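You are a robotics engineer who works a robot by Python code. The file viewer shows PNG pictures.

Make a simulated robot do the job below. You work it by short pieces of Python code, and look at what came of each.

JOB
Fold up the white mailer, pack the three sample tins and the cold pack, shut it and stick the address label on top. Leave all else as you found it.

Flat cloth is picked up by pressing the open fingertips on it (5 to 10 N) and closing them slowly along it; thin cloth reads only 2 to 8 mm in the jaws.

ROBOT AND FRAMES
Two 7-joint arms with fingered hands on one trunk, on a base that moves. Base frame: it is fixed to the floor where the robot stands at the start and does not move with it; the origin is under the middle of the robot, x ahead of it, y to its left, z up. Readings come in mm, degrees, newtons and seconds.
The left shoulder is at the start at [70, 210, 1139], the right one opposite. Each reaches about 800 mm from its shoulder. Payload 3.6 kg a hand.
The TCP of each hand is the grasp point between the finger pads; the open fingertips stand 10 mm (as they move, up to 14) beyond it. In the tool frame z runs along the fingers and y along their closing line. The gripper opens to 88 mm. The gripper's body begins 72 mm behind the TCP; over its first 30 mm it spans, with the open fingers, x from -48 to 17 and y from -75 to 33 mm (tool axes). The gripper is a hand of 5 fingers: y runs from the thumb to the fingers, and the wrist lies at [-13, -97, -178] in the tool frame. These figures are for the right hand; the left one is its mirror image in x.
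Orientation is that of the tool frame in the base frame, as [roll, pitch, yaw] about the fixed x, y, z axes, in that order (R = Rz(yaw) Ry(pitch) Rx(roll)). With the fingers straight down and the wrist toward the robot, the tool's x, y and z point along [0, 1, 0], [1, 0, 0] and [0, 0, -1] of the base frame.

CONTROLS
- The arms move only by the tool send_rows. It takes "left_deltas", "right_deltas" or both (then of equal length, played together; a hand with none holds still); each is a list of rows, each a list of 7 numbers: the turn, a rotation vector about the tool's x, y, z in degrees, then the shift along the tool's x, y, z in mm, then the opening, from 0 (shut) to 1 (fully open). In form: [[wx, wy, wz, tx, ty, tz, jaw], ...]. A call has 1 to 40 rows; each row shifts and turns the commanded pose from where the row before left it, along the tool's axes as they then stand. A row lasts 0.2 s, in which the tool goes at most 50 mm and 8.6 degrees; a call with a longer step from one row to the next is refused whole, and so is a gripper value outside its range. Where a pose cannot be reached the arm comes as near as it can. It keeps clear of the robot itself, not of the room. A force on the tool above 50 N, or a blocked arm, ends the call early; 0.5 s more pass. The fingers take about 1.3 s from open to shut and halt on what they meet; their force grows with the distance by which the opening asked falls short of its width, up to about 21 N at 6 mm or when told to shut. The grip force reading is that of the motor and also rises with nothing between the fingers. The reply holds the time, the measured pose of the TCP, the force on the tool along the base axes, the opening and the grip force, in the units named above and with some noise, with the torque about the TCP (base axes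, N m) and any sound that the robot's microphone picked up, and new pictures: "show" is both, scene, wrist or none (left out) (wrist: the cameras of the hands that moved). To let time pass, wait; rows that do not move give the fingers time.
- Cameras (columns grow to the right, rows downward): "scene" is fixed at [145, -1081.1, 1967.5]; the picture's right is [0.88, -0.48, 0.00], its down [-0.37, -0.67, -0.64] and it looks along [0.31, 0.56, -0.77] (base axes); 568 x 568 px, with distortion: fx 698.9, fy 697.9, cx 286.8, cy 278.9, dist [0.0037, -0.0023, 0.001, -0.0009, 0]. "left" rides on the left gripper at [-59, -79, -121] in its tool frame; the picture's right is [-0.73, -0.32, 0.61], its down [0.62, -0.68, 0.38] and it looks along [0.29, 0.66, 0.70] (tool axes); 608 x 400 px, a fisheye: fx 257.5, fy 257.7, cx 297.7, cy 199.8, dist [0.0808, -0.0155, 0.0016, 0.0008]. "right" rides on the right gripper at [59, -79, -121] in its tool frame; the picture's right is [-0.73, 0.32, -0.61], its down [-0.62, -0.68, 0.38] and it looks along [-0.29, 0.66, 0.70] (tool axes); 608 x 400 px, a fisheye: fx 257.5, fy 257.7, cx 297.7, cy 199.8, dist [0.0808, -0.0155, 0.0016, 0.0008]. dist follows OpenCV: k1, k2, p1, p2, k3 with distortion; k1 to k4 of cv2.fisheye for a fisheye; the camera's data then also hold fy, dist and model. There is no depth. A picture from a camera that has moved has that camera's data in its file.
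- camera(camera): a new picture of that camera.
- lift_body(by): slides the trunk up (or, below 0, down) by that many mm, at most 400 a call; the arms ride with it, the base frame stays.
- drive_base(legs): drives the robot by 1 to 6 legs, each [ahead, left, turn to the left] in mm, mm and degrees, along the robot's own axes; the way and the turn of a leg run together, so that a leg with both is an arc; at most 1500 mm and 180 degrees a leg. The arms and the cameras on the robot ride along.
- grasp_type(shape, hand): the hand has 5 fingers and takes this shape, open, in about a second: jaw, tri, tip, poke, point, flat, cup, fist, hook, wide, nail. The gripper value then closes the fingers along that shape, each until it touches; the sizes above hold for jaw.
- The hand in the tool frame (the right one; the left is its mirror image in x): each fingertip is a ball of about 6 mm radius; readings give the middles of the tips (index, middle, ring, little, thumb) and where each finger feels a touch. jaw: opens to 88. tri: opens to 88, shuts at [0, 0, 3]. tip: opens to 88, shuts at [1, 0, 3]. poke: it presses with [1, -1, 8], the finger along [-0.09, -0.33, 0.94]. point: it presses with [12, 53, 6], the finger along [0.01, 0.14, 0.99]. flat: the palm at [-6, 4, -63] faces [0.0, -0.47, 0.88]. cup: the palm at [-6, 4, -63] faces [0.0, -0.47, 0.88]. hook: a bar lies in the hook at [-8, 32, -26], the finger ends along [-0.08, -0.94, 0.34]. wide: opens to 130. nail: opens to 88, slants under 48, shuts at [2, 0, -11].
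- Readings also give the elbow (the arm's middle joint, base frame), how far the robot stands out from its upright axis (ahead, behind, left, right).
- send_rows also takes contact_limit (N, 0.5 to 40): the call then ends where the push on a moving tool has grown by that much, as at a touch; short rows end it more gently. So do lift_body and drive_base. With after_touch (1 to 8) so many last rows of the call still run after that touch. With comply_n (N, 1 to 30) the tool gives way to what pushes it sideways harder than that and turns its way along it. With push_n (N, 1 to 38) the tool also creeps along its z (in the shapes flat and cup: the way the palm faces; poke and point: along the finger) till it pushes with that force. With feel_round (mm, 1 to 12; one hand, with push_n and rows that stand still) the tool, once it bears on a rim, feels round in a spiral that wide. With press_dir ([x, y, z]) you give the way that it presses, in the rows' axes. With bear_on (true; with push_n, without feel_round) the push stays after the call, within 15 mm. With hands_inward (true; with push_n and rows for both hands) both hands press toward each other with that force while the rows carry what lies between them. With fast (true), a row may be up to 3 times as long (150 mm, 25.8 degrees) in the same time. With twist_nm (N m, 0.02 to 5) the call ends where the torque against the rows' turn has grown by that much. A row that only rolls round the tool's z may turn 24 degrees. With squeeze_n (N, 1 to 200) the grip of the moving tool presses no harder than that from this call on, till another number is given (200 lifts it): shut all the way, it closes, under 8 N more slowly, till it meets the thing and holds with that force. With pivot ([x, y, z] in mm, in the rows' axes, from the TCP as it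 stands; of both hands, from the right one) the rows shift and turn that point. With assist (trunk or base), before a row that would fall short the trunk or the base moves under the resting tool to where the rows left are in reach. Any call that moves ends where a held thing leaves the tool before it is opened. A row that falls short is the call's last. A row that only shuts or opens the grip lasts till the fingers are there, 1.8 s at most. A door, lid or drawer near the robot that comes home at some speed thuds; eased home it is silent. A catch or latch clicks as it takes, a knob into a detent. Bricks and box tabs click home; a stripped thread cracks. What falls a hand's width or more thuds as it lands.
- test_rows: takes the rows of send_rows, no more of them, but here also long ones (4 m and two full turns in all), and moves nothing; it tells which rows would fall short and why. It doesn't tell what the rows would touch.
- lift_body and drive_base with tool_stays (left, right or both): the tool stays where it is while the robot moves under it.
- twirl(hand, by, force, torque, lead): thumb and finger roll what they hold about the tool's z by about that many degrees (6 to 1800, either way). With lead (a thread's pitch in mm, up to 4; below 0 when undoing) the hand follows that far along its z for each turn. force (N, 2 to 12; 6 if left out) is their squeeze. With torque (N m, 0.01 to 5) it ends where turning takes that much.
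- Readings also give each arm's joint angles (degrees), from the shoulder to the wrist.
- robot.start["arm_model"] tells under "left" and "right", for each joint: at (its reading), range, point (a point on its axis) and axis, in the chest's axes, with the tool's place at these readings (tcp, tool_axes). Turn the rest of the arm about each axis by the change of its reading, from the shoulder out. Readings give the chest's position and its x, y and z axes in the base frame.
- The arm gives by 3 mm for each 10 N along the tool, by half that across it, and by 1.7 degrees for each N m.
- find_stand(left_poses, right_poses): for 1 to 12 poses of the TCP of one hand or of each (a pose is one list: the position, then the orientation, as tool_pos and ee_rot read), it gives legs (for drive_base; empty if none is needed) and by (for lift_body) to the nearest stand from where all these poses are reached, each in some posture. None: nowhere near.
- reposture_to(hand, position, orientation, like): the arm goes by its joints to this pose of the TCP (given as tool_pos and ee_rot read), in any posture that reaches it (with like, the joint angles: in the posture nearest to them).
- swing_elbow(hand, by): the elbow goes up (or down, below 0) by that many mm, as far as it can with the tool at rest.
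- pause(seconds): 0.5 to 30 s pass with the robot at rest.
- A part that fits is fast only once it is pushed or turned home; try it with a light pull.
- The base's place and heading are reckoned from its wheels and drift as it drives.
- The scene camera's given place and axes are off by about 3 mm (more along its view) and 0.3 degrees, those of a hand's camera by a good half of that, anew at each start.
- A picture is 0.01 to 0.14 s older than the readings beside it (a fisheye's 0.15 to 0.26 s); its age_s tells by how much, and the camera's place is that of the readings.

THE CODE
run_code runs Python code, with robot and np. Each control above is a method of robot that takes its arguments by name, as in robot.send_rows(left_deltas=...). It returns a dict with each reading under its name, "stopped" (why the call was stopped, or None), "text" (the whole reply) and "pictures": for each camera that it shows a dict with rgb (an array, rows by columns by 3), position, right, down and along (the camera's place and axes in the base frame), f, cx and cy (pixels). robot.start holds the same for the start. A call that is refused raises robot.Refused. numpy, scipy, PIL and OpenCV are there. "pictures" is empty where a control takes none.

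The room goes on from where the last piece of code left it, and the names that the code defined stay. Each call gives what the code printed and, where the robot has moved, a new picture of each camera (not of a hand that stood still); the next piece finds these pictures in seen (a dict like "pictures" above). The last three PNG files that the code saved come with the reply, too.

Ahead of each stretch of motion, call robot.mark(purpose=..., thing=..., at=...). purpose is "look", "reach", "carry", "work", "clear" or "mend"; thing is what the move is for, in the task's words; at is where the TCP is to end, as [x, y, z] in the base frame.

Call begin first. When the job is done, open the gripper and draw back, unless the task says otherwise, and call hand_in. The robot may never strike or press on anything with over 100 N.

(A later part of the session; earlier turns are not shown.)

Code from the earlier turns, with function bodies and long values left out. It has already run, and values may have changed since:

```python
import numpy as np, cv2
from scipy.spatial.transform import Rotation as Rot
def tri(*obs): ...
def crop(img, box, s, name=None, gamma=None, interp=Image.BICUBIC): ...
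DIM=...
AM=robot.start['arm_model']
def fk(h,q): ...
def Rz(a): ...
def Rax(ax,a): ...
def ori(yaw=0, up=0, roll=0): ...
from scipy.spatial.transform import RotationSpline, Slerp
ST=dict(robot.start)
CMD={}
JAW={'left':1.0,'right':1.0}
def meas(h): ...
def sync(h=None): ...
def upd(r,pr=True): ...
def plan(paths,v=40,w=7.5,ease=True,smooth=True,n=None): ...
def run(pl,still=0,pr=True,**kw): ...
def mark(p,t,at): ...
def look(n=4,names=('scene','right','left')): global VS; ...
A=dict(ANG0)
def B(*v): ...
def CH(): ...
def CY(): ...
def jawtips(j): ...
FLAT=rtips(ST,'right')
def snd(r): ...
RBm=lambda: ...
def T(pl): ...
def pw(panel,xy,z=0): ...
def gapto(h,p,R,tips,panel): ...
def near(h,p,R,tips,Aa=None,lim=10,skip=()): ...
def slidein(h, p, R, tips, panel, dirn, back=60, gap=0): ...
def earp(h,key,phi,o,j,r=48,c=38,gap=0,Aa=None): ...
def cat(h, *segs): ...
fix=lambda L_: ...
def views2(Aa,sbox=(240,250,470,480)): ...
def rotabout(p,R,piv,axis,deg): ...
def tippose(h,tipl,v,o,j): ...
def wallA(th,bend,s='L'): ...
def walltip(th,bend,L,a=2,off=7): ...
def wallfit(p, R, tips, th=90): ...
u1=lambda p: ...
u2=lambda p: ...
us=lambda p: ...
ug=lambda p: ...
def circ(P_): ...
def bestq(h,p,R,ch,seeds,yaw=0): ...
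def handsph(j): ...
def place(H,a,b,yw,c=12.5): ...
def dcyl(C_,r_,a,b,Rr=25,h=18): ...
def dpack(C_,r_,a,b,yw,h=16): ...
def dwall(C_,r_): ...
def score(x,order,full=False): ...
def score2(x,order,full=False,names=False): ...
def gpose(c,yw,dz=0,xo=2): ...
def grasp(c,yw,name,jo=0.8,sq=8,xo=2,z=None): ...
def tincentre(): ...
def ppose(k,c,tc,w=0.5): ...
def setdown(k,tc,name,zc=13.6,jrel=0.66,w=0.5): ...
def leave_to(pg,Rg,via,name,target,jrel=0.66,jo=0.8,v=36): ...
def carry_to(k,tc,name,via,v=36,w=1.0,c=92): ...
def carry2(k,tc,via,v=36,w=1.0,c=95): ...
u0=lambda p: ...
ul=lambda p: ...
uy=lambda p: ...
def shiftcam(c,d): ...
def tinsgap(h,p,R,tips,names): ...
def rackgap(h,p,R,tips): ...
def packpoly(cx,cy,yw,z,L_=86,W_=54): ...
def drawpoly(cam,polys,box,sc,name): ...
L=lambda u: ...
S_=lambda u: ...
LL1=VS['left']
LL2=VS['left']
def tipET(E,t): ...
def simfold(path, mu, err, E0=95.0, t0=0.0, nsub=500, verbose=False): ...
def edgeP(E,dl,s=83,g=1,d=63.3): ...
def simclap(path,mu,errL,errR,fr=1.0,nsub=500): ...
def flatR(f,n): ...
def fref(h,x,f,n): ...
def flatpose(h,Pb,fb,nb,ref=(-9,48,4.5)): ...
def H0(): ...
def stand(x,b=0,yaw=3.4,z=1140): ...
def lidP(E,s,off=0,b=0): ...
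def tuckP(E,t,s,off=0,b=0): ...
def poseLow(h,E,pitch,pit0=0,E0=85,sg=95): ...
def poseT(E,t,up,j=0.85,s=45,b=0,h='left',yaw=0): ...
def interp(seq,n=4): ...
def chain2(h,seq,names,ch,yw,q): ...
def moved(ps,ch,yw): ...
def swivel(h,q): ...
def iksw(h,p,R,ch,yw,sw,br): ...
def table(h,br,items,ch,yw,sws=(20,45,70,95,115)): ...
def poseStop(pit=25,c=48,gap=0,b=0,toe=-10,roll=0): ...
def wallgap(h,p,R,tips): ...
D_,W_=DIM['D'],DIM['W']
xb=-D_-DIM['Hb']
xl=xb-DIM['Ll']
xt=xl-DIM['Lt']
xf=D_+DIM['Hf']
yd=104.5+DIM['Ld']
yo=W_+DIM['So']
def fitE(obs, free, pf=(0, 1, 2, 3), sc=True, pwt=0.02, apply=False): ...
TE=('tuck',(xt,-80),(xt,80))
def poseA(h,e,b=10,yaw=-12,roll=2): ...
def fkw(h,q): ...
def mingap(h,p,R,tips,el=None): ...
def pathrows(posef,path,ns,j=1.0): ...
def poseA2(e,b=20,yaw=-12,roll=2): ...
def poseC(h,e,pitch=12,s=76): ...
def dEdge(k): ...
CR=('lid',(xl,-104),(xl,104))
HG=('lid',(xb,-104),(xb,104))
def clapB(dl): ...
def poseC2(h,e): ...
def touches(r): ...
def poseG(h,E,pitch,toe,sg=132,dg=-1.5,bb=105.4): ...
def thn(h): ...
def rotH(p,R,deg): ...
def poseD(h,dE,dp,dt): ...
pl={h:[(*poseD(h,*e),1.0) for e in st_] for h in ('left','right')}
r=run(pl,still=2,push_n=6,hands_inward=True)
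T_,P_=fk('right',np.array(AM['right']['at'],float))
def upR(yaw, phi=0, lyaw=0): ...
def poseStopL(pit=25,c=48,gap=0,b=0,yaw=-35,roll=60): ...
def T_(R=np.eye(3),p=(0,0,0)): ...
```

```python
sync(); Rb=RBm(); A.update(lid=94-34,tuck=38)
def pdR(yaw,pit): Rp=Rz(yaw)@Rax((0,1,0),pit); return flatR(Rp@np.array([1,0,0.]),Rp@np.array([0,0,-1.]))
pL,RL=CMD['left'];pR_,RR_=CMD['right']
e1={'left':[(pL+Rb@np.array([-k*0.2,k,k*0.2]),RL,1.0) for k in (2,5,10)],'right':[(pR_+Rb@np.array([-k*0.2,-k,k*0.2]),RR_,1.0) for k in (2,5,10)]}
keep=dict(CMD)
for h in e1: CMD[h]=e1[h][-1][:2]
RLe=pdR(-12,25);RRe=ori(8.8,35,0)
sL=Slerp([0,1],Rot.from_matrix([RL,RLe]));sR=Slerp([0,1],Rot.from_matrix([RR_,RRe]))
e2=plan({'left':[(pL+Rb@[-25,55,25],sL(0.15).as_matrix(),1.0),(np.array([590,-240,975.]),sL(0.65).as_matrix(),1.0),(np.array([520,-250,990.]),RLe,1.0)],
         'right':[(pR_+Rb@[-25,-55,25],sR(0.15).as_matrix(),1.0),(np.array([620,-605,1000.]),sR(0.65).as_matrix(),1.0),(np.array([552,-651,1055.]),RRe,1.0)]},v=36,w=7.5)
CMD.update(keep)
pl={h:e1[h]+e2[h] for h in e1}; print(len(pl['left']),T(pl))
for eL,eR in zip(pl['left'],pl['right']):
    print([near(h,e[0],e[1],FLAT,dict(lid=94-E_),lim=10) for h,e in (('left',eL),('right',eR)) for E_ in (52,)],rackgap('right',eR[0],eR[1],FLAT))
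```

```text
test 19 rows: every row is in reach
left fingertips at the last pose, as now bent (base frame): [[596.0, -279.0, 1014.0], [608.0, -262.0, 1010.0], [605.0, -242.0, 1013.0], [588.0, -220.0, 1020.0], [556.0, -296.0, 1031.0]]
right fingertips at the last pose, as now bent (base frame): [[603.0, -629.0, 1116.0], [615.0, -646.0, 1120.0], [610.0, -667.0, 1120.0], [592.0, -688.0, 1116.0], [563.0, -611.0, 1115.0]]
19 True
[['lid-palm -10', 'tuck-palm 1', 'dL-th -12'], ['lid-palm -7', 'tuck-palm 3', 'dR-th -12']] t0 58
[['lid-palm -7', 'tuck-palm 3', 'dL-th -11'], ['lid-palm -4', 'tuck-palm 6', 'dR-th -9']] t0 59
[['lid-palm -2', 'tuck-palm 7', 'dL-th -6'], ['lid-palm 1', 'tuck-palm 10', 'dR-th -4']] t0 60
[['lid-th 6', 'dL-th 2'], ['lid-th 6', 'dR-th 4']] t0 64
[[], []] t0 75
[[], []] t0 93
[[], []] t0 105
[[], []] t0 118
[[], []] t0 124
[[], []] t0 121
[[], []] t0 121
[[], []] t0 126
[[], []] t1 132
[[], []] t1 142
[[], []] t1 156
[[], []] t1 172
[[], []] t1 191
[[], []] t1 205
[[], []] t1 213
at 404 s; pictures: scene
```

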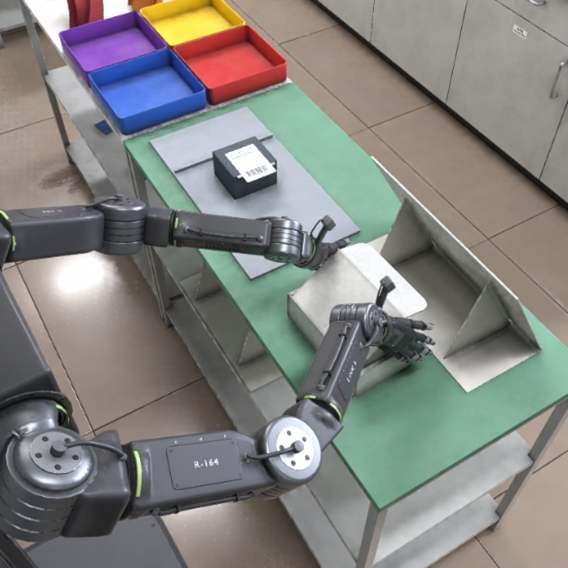

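```python
PLX=pl
mark('clear','white mailer lid',pl['left'][4][0])
r=run({h:pl[h][:5] for h in pl},still=1)
look(3); views2(dict(lid=94-45),sbox=(260,220,450,410))
```

```text
t 405.9 stopped: None ["left joints allow a turn about the tool's z of: [100.0, -50.0]", "right joints allow a turn about the tool's z of: [60.0, -110.0]"]
  l [683.9, -305.1, 914.7] [-145.7, 42.4, 173.9] F [-0.1, 0.1, 0.9] T [-0.01, 0.01, 0.0] op 0.0 0.1 q [ 58.  22. -67.  64.  33. -50. 129.]
  r [697.8, -504.5, 917.6] [-146.8, -44.1, 14.0] F [0.2, 0.4, -0.4] T [0.0, 0.0, 0.01] op 0.0 0.1 q [ 58.  23. -68.  67.  29. -51. 134.]
   err left [-1.6 -1.2 -3.2] 0.3 deg
   err right [-1.5  1.1 -1.4] 0.4 deg
at 406 s; pictures: scene, right, left, a.png, b.png, c.png
```

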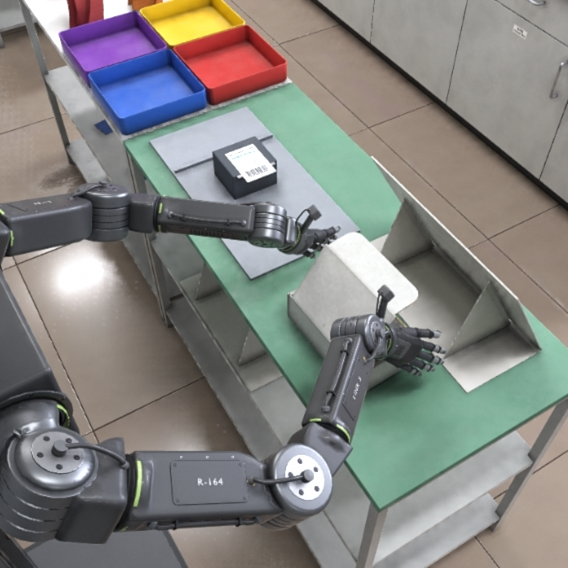

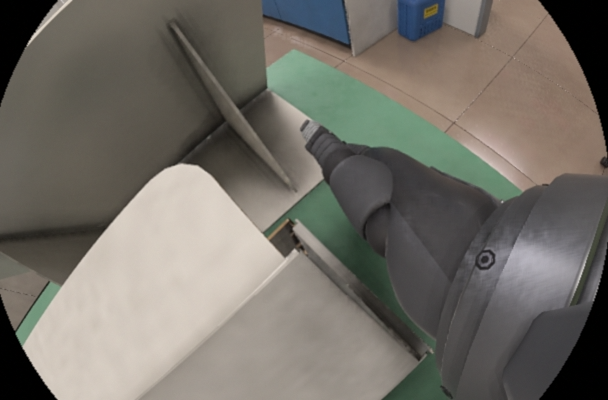

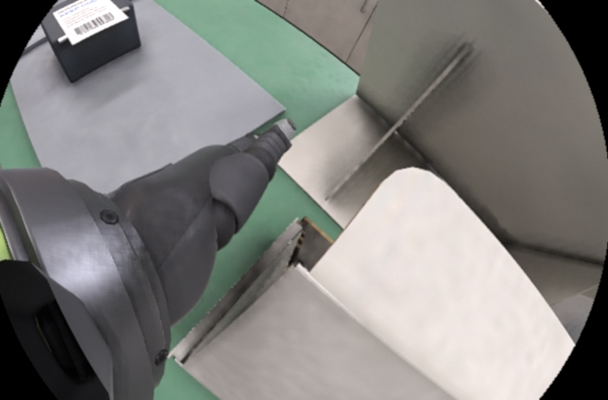

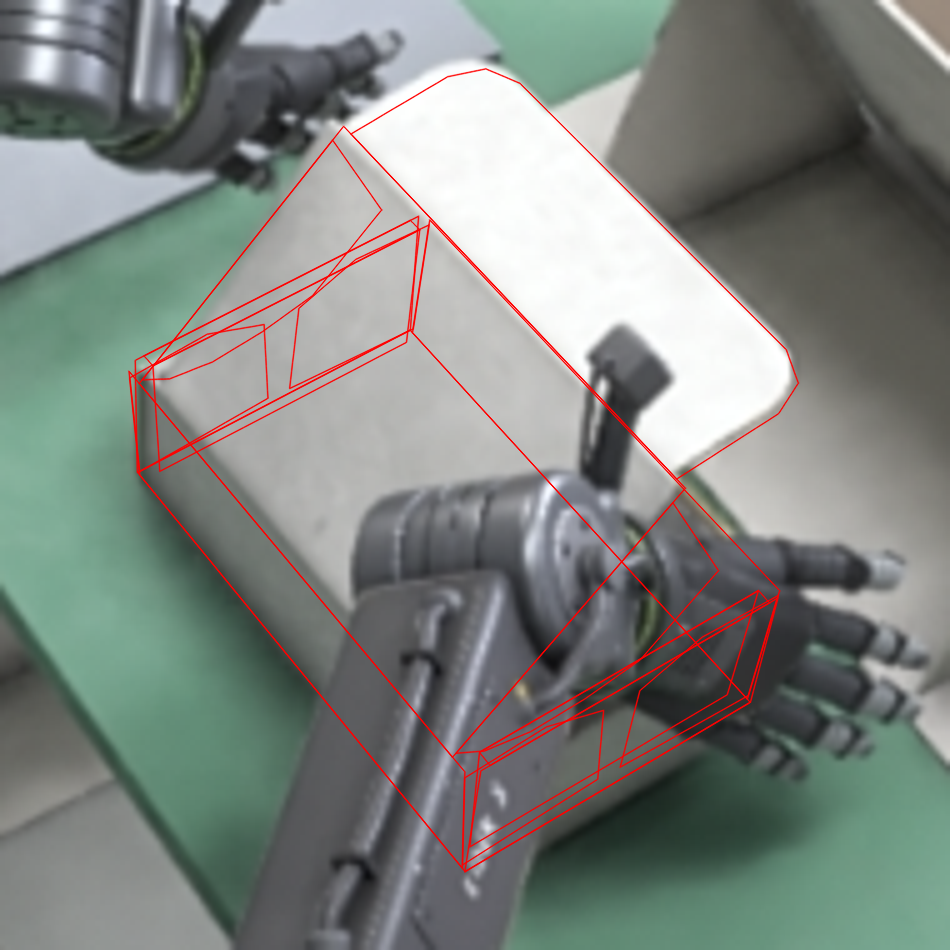

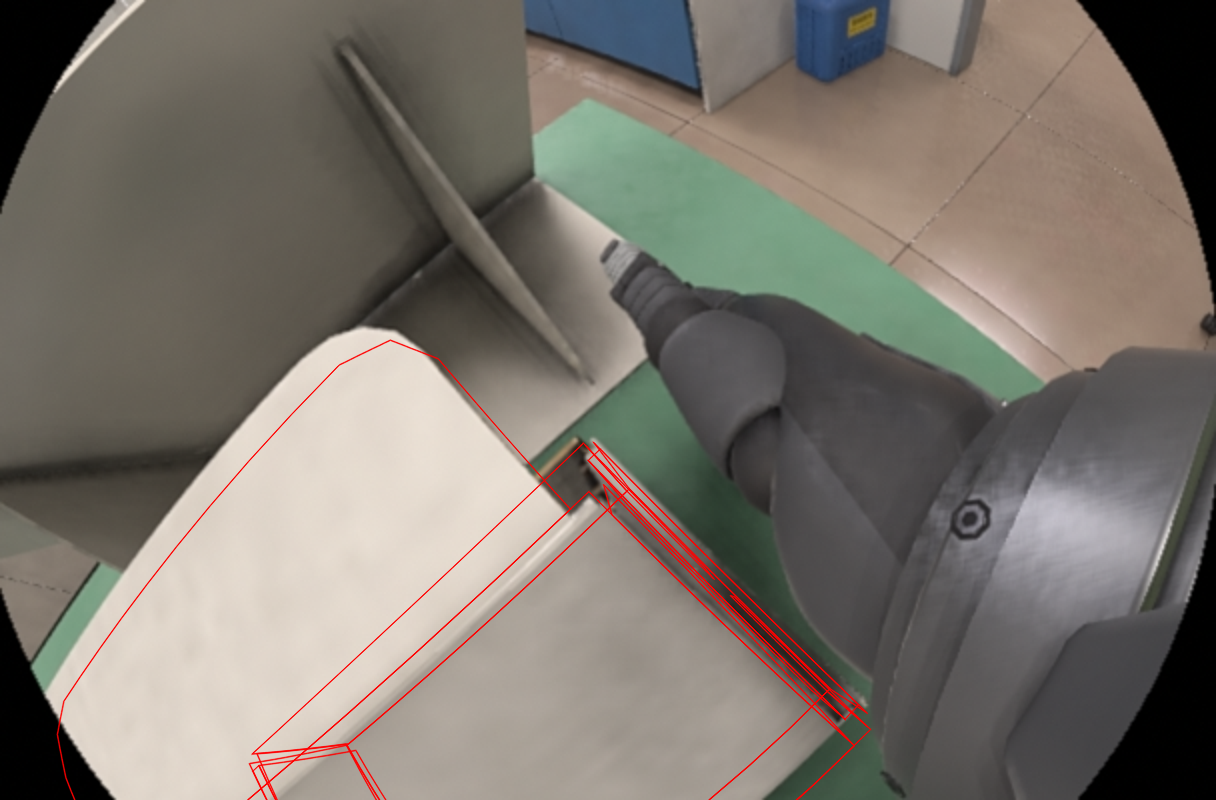

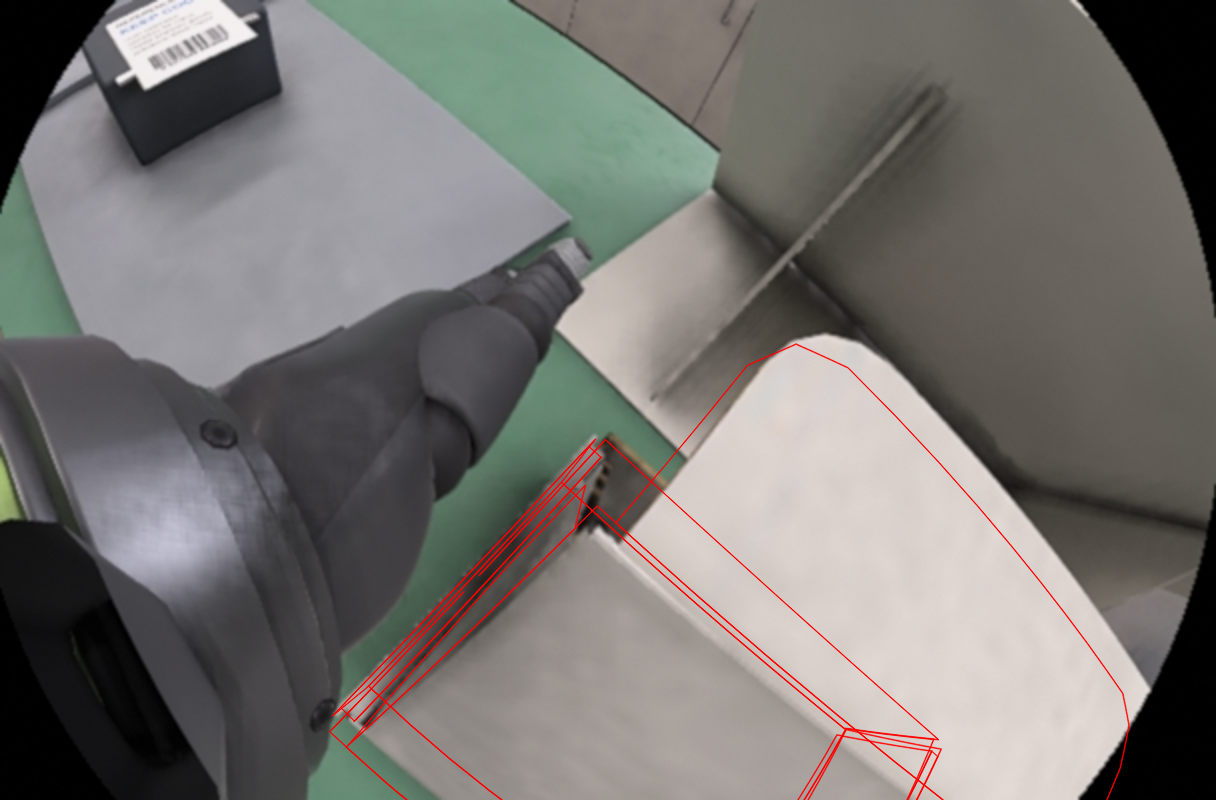

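```python
crop(VS['left']['rgb'],(160,150,480,400),4,'c.png'); crop(VS['right']['rgb'],(130,150,450,400),4,'b.png')
```

```text
at 406 s; pictures: c.png, b.png
```

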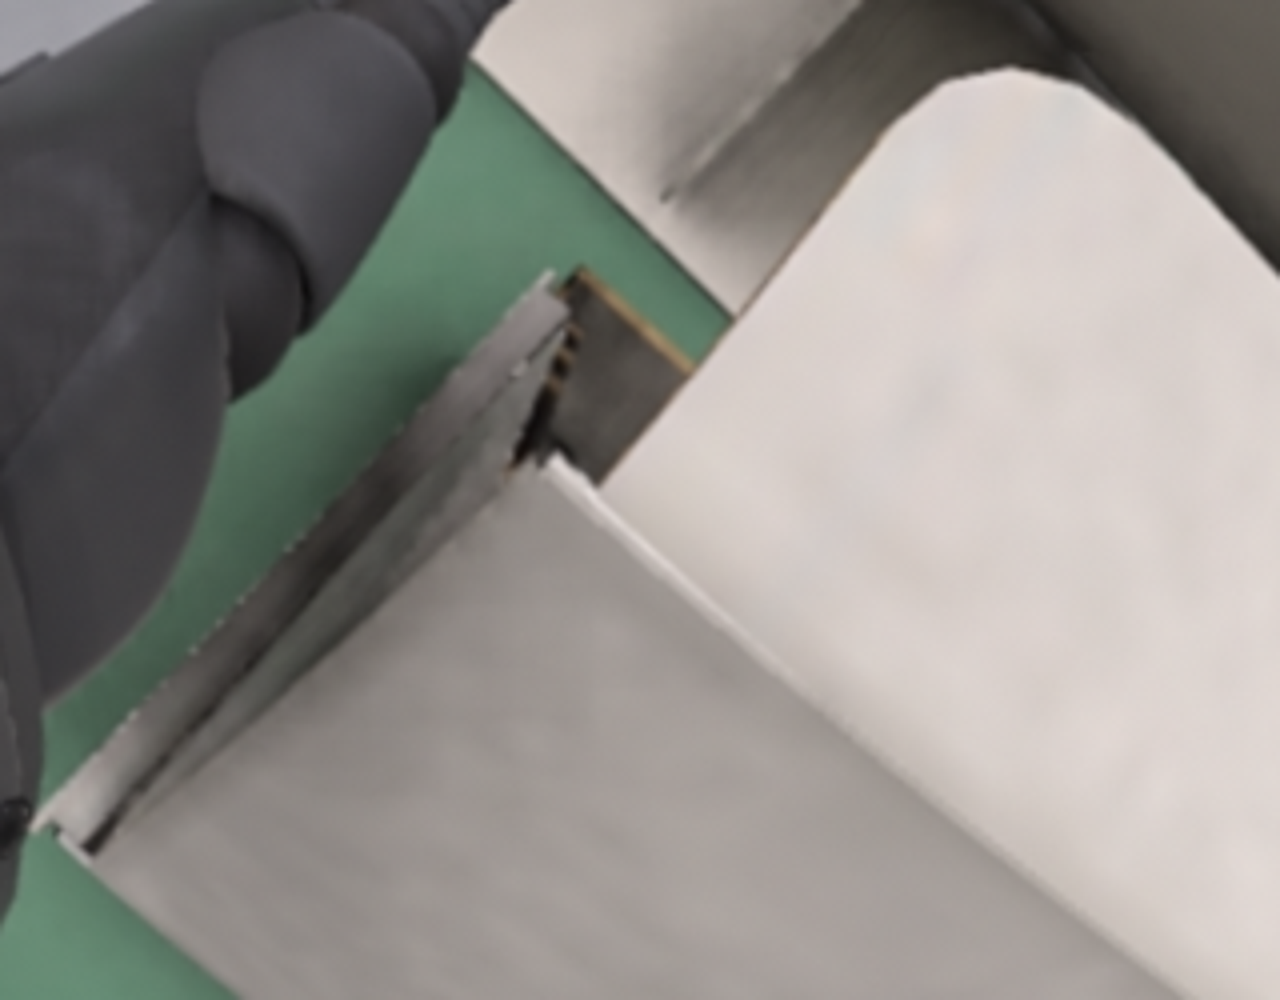

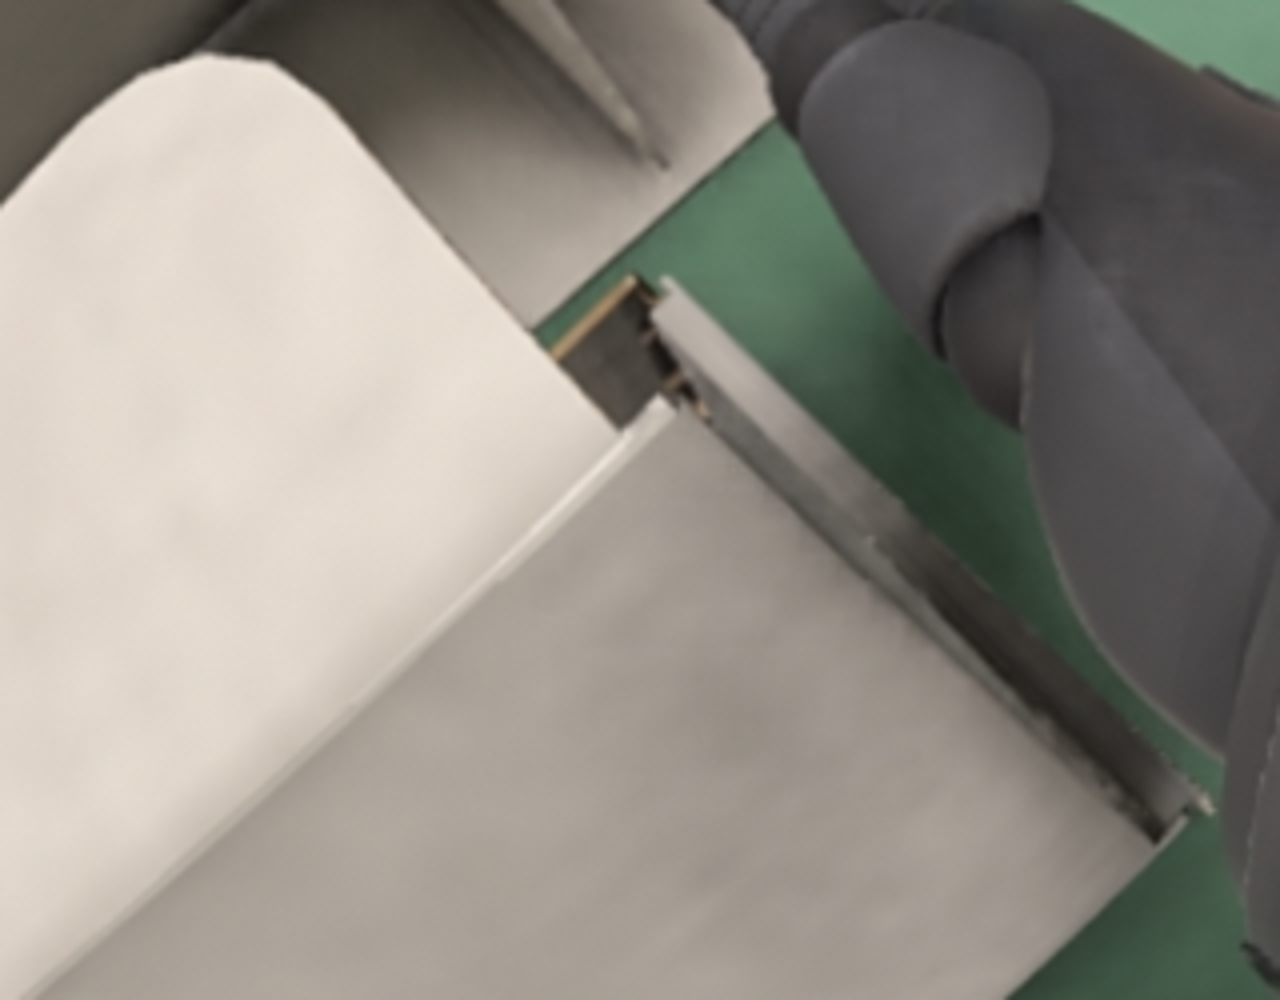

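```python
obs=[('left',(160,150),4,[((548,458),'lid',(xl,104.5)),((92,857),'lid',(xb,104.5)),((582,268),'F',(xf,112)),((550,272),'oL',(70,yo)),((33,828),'oL',(-70,yo)),((1260,255),*TE),((800,240),'tuck',(xl,99.6),(xt+20,99.6)),((1150,975),*CR),((235,992),*HG)]),
('right',(130,150),4,[((665,400),'lid',(xl,-104.5)),((1156,845),'lid',(xb,-104.5)),((636,277),'F',(xf,-112)),((668,278),'oR',(70,-yo)),((1213,808),'oR',(-70,-yo)),((15,193),*TE),((450,245),'tuck',(xl,-99.6),(xt+20,-99.6)),((40,985),*CR),((1015,990),*HG)]),
('scene',(260,220),5,[((138,470),'base',(-D_,W_)),((336,125),'lid',(xl,104.5)),((640,203),*TE)])]
b,a2,sh=fitE(obs,['F','B','lid','tuck'],pf=(0,1,3),pwt=0.02,apply=True)
print('E',180-A['B']-A['lid'])
```

```text
[ 651.6 -407.9  804.     4.5    0.     0. ] {'F': 85.4, 'B': 91.9, 'lid': 33.6, 'tuck': 46.2} scene shift [-1.3 -3.9] 
res [-1.1 -0.1 -0.7  1.1 -0.1  0.4  1.1  0.7 -0.2  0.3  1.4 -0.3 -1.5 -0.5  1.8  0.4 -0.3  1.3  0.2 -0.8 -1.  -0.2 -0.5  1.6 -1.1 -0.2 -1.7 -1.   0.9  1.9 -1.1 -1.5 -0.2]
E 54.48968094113359
at 406 s; pictures: none, as the robot has not moved
```

```python
sync(); pl=plan({'left':[(np.array([600,-245,968.]),sL(0.6).as_matrix(),1.0),(np.array([520,-250,990.]),RLe,1.0)],'right':[(np.array([628,-600,995.]),sR(0.6).as_matrix(),1.0),(np.array([552,-651,1065.]),RRe,1.0)]},v=38,w=7.5)
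print([near(h,e[0],e[1],FLAT,lim=15) for h in pl for e in pl[h]]); assert T(pl)
mark('reach','white mailer tuck flap',pl['right'][-1][0])
r=run(pl,still=0)
r=upd(robot.grasp_type(shape='jaw',hand='right')); sync()
# where the hands will pass during the drive
pos0=np.array(ST['robot x, y, heading'],float); tgt=np.array([125,-165,0.])
for t_ in np.linspace(0,1,7):
    b_=pos0+(tgt-pos0)*t_;Rr=Rz(b_[2]-pos0[2]);o=[]
    for h,tp in (('left',FLAT),('right',jawtips(1.0))):
        p,R=meas(h);p2=np.r_[b_[:2],0]+Rr@(p-np.r_[pos0[:2],0]);o.append((np.round(p2).tolist(),near(h,p2,Rr@R,tp,lim=25),rackgap(h,p2,Rr@R,tp)))
    print(o)
```

```text
[[], [], [], [], [], [], [], [], [], [], [], [], [], [], [], [], [], [], [], [], [], [], [], [], [], [], [], [], [], []]
test 15 rows: every row is in reach
left fingertips at the last pose, as now bent (base frame): [[597.0, -277.0, 1017.0], [609.0, -260.0, 1013.0], [606.0, -240.0, 1016.0], [590.0, -218.0, 1023.0], [559.0, -294.0, 1034.0]]
right fingertips at the last pose, as now bent (base frame): [[604.0, -631.0, 1127.0], [616.0, -648.0, 1131.0], [611.0, -669.0, 1130.0], [593.0, -690.0, 1129.0], [564.0, -613.0, 1126.0]]
t 409.6 stopped: None ["left joints allow a turn about the tool's z of: [110.0, -120.0]", "right joints allow a turn about the tool's z of: [30.0, -40.0]"]
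  l [520.9, -249.9, 990.8] [176.7, -0.2, 78.2] F [0.2, 0.7, 0.5] T [-0.02, -0.04, -0.01] op 0.0 0.1 q [ 75.  53. -86. 110.  48. -57.  52.]
  r [552.0, -649.0, 1068.0] [145.0, 0.0, 98.6] F [0.6, 1.2, 0.1] T [0.01, -0.05, -0.01] op 0.0 0.0 q [ 70.  70. -85. 127.   4. -53.  85.]
   err left [0.9 0.1 0.8] 0.3 deg
   err right [0. 2. 3.] 0.2 deg
t 410.5 stopped: None []
  l [520.8, -249.9, 990.9] [176.8, -0.2, 78.2] F [-0.4, -0.5, -0.1] T [0.01, -0.01, -0.02] op 0.0 0.1 q [ 75.  53. -86. 110.  48. -57.  52.]
  r [551.9, -648.9, 1067.9] [145.1, 0.0, 98.5] F [-0.7, -0.7, -0.7] T [-0.02, -0.01, 0.02] op 81.7 0.0 q [ 70.  70. -85. 127.   4. -53.  85.]
[([521.0, -250.0, 991.0], [], 't1 203'), ([552.0, -649.0, 1068.0], [], 't1 227')]
[([548.0, -209.0, 991.0], [], 't1 175'), ([574.0, -608.0, 1068.0], [], 't1 204')]
[([574.0, -168.0, 991.0], [], 't1 153'), ([595.0, -567.0, 1068.0], [], 't1 181')]
[([601.0, -126.0, 991.0], [], 't1 143'), ([617.0, -526.0, 1068.0], [], 't1 159')]
[([627.0, -85.0, 991.0], [], 't0 144'), ([638.0, -485.0, 1068.0], [], 't1 137')]
[([654.0, -44.0, 991.0], [], 't0 158'), ([659.0, -444.0, 1068.0], [], 't1 115')]
[([680.0, -3.0, 991.0], [], 't0 183'), ([681.0, -403.0, 1068.0], [], 't1 93')]
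at 410 s; pictures: scene, right, left
```

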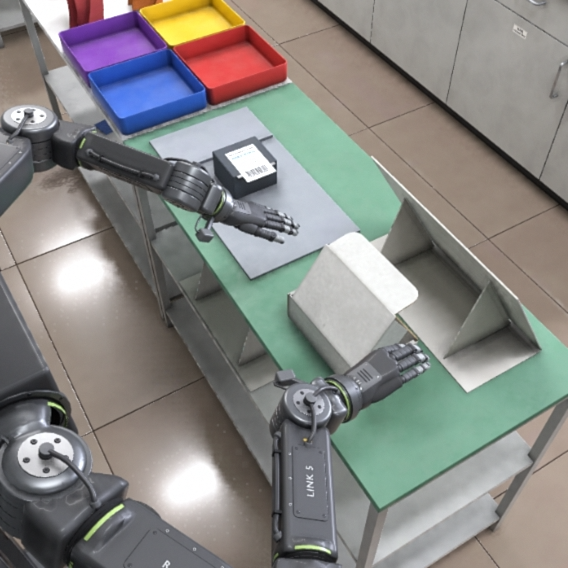

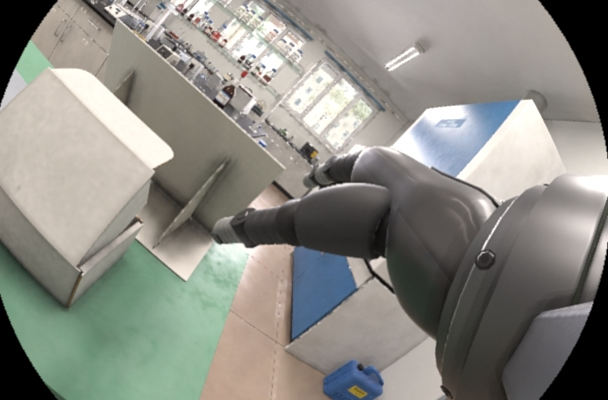

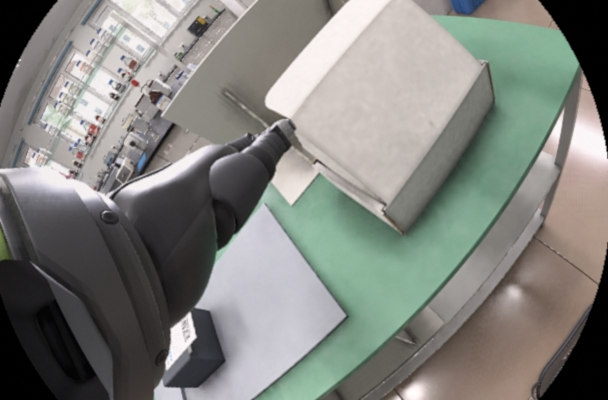

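```python
LB4=look(3).copy()
mark('reach','white mailer tuck flap',[681,-403,1068])
r=upd(robot.drive_base(legs=[[156,283,-4.4]])); snd(r); sync(); JAW['right']=1.0
print(ST['robot x, y, heading'],CH(),CY())
look(4); views2({},sbox=(260,220,450,410))
```

```text
t 415.1 stopped: None []
  l [682.3, -16.8, 992.4] [176.7, -0.3, 73.7] F [0.2, 0.2, -0.2] T [0.0, -0.01, 0.0] op 0.0 0.0 q [ 75.  53. -86. 110.  48. -57.  52.]
  r [681.8, -416.1, 1068.9] [144.9, -0.1, 93.8] F [0.6, -0.4, 0.3] T [0.02, -0.01, 0.04] op 81.0 0.1 q [ 70.  70. -85. 127.   4. -53.  85.]
[]
[124.7, -179.7, -0.2] [ 128.5 -179.4 1241.7] -0.40679319915304607
at 416 s; pictures: scene, right, left, a.png, b.png, c.png
```

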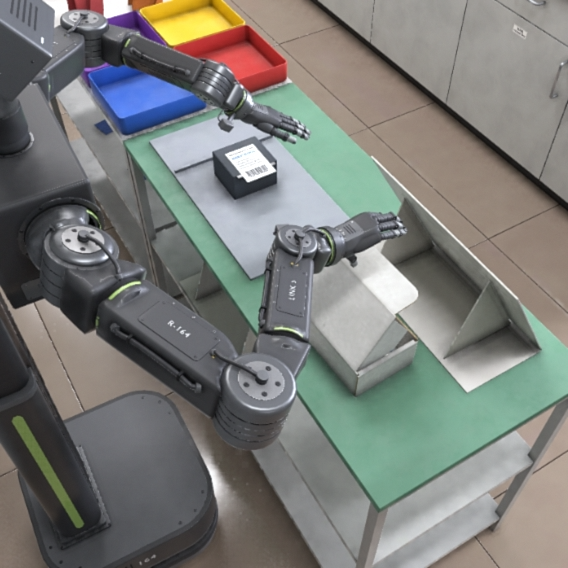

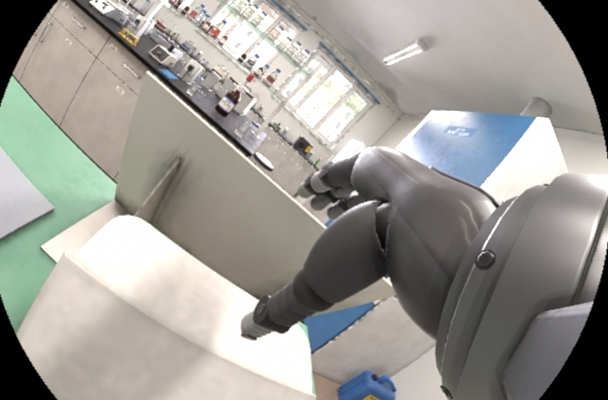

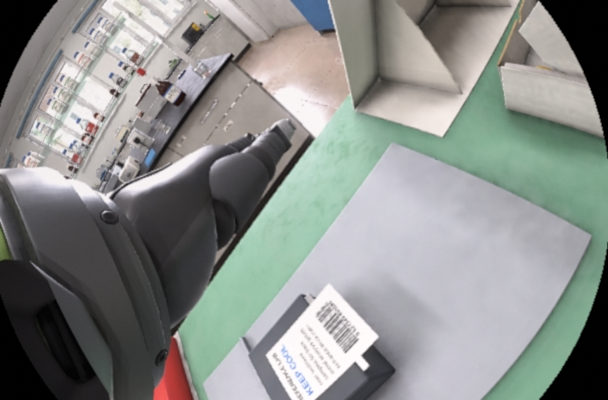

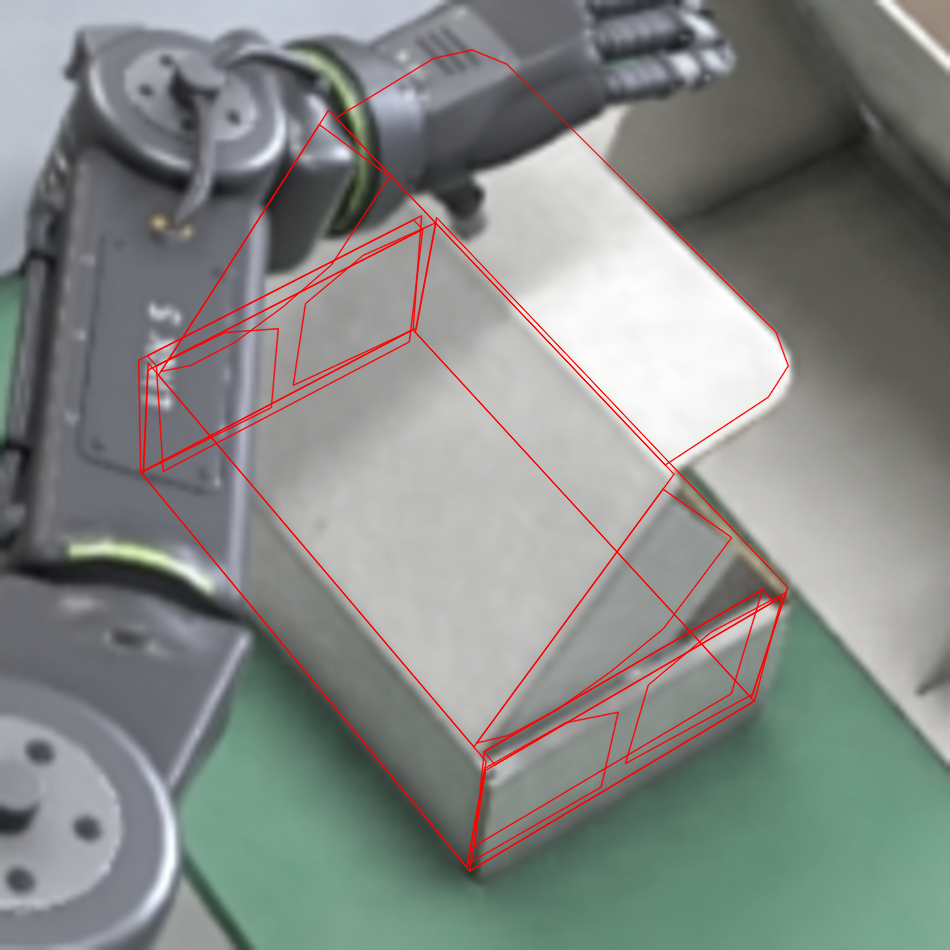

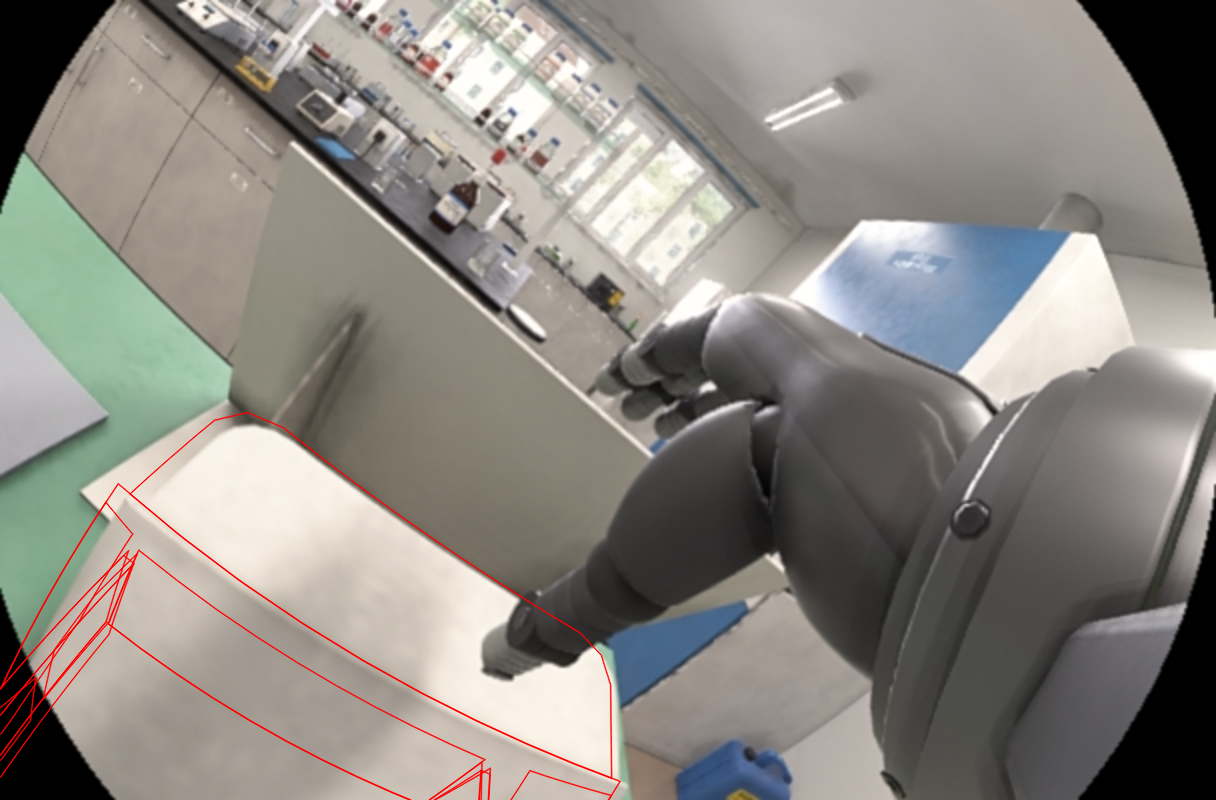

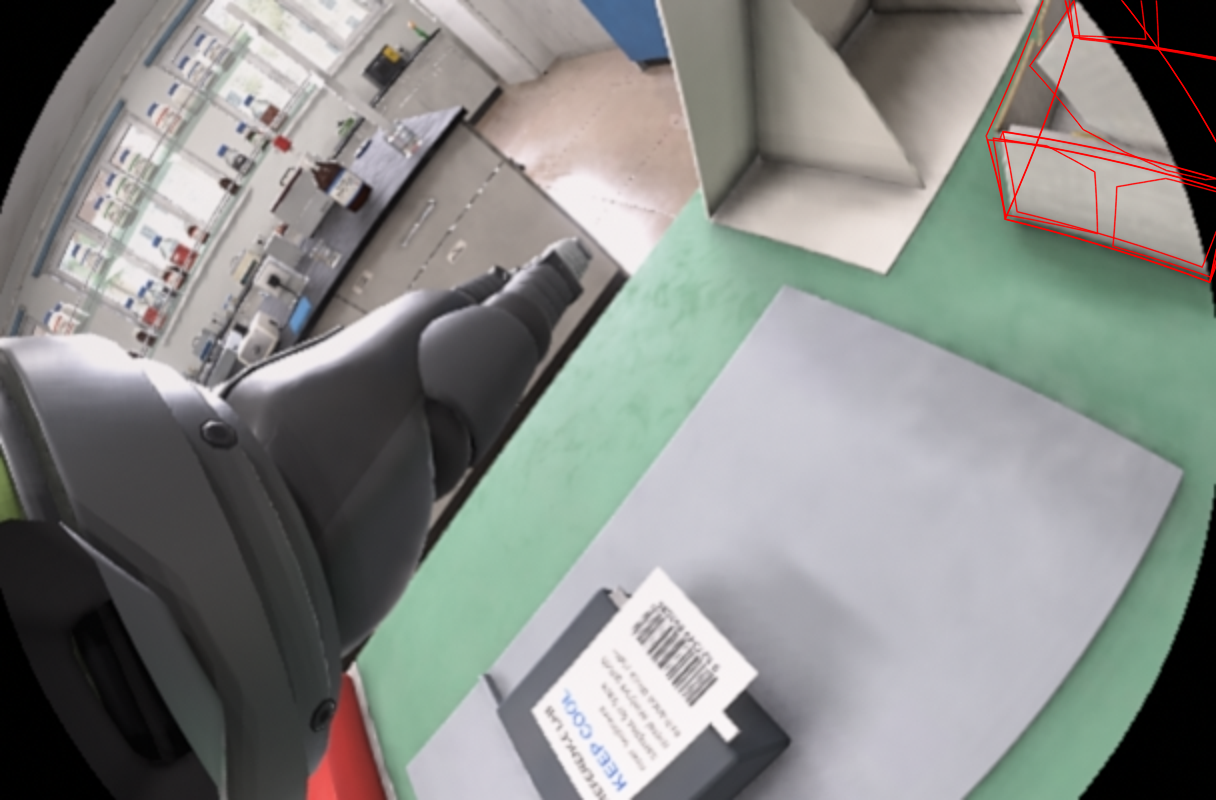

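```python
LL3=VS['left']; SL3=VS['scene']
crop(VS['left']['rgb'],(480,0,608,150),7,'c.png'); crop(VS['right']['rgb'],(0,190,330,400),4,'b.png'); crop(VS['left']['rgb'],(235,270,405,400),7,'a.png')
```

```text
at 416 s; pictures: c.png, b.png, a.png
```

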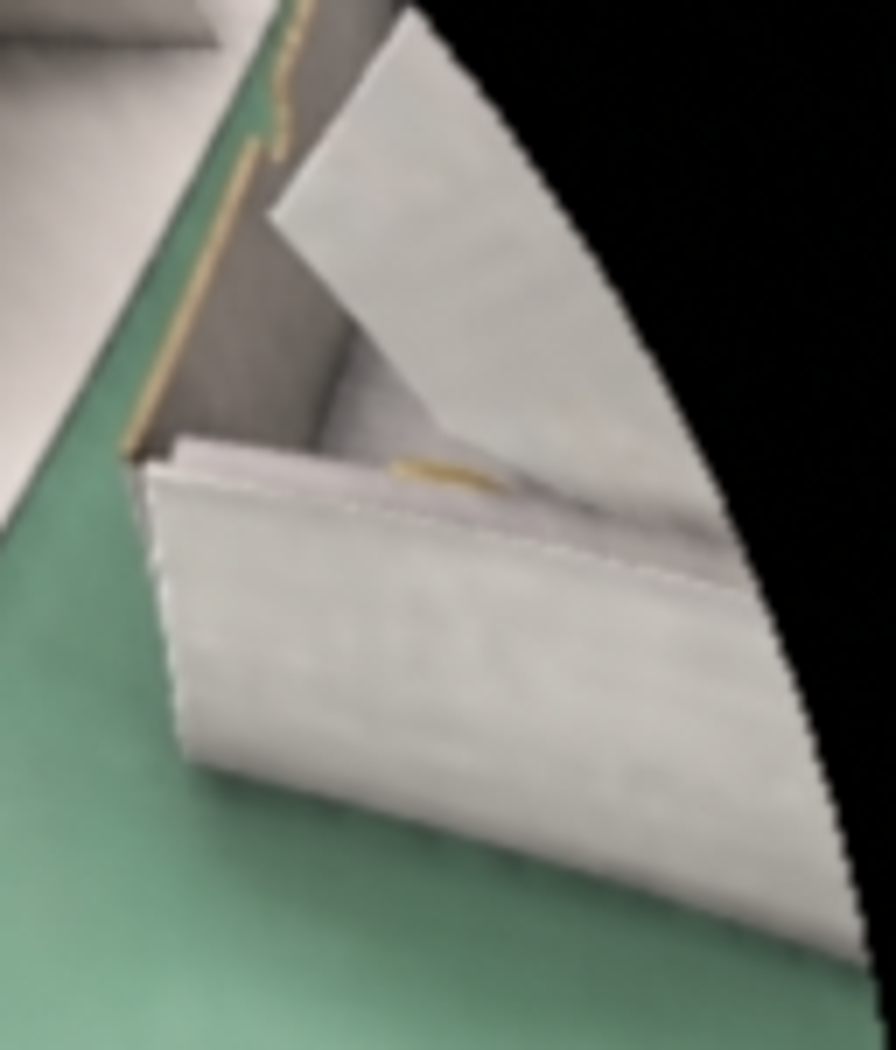

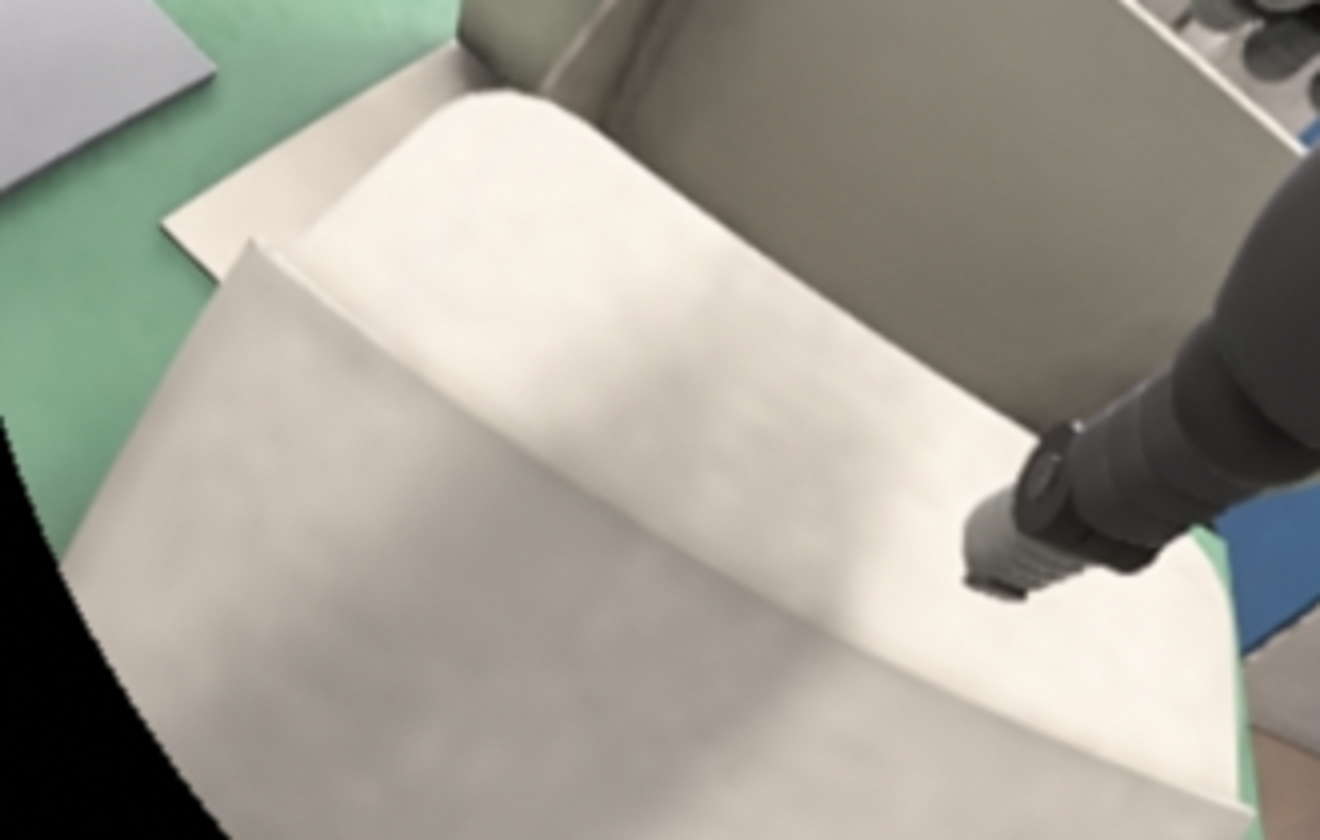

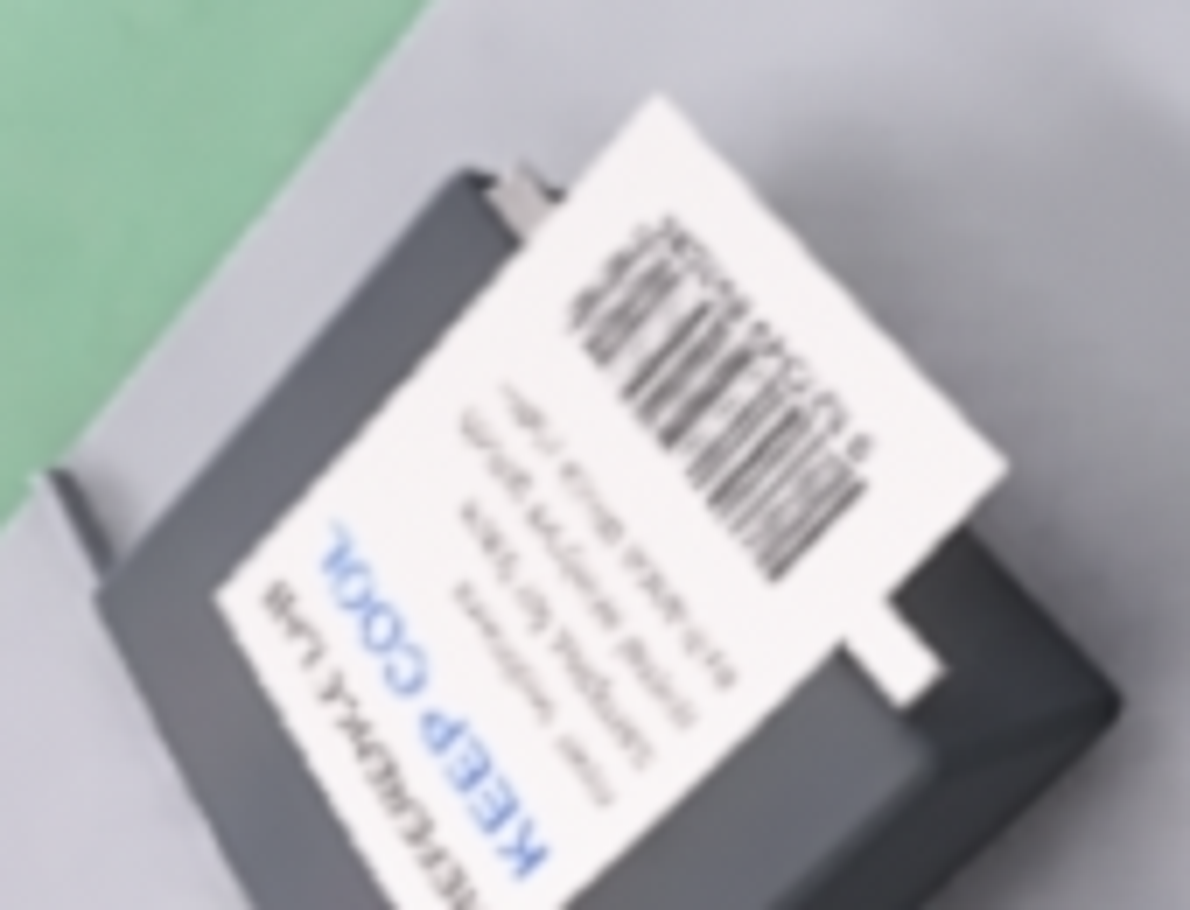

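```python
obs=[('left',(480,0),7,[((268,214),'dL',(xb-104,yd)),((128,458),'F',(xf,112)),((145,468),'oL',(70,yo)),((186,762),'base',(D_,W_)),((850,960),'base',(-D_,W_),(D_,W_)),((250,142),'F',(xf,-112),(xf,112))]),
('right',(0,190),4,[((251,240),'lid',(xl,104.5)),((1255,812),'lid',(xl,-104.5)),((700,210),*TE),((1020,425),*TE),((380,172),'tuck',(xl,99.6),(xt+20,99.6)),((70,552),'lid',(xb,104.5),(xl,104.5))]),
('scene',(260,220),5,[((477,880),'base',(-D_,-W_)),((757,706),'base',(D_,-W_)),((787,592),'F',(xf,-112)),((680,478),'lid',(xl,-104.5)),((640,200),*TE),((738,548),'dR',(xb-104,-yd)),((484,752),'lid',(xb,-104.5))])]
b,a2,sh=fitE(obs,['F','B','lid','tuck'],pf=(0,1,3),pwt=0.02,apply=True)
print('E',180-A['B']-A['lid'],H0())
```

```text
[ 649.3 -413.8  804.     5.1    0.     0. ] {'F': 86.1, 'B': 92.6, 'lid': 33.3, 'tuck': 46.3} scene shift [1.  2.3] 
res [ 0.2  0.3 -0.2  0.3  0.2 -0.1 -0.2 -1.  -1.3  0.4  0.4  0.1  0.4 -0.2 -0.   0.2  1.4  0.1 -0.4 -0.2  0.1  0.   0.4  0.3  0.4  0.4 -0.2 -0.  -1.  -0.6  0.4]
E 54.102900083887434 [-66.6   0.   72.4]
at 416 s; pictures: none, as the robot has not moved
```

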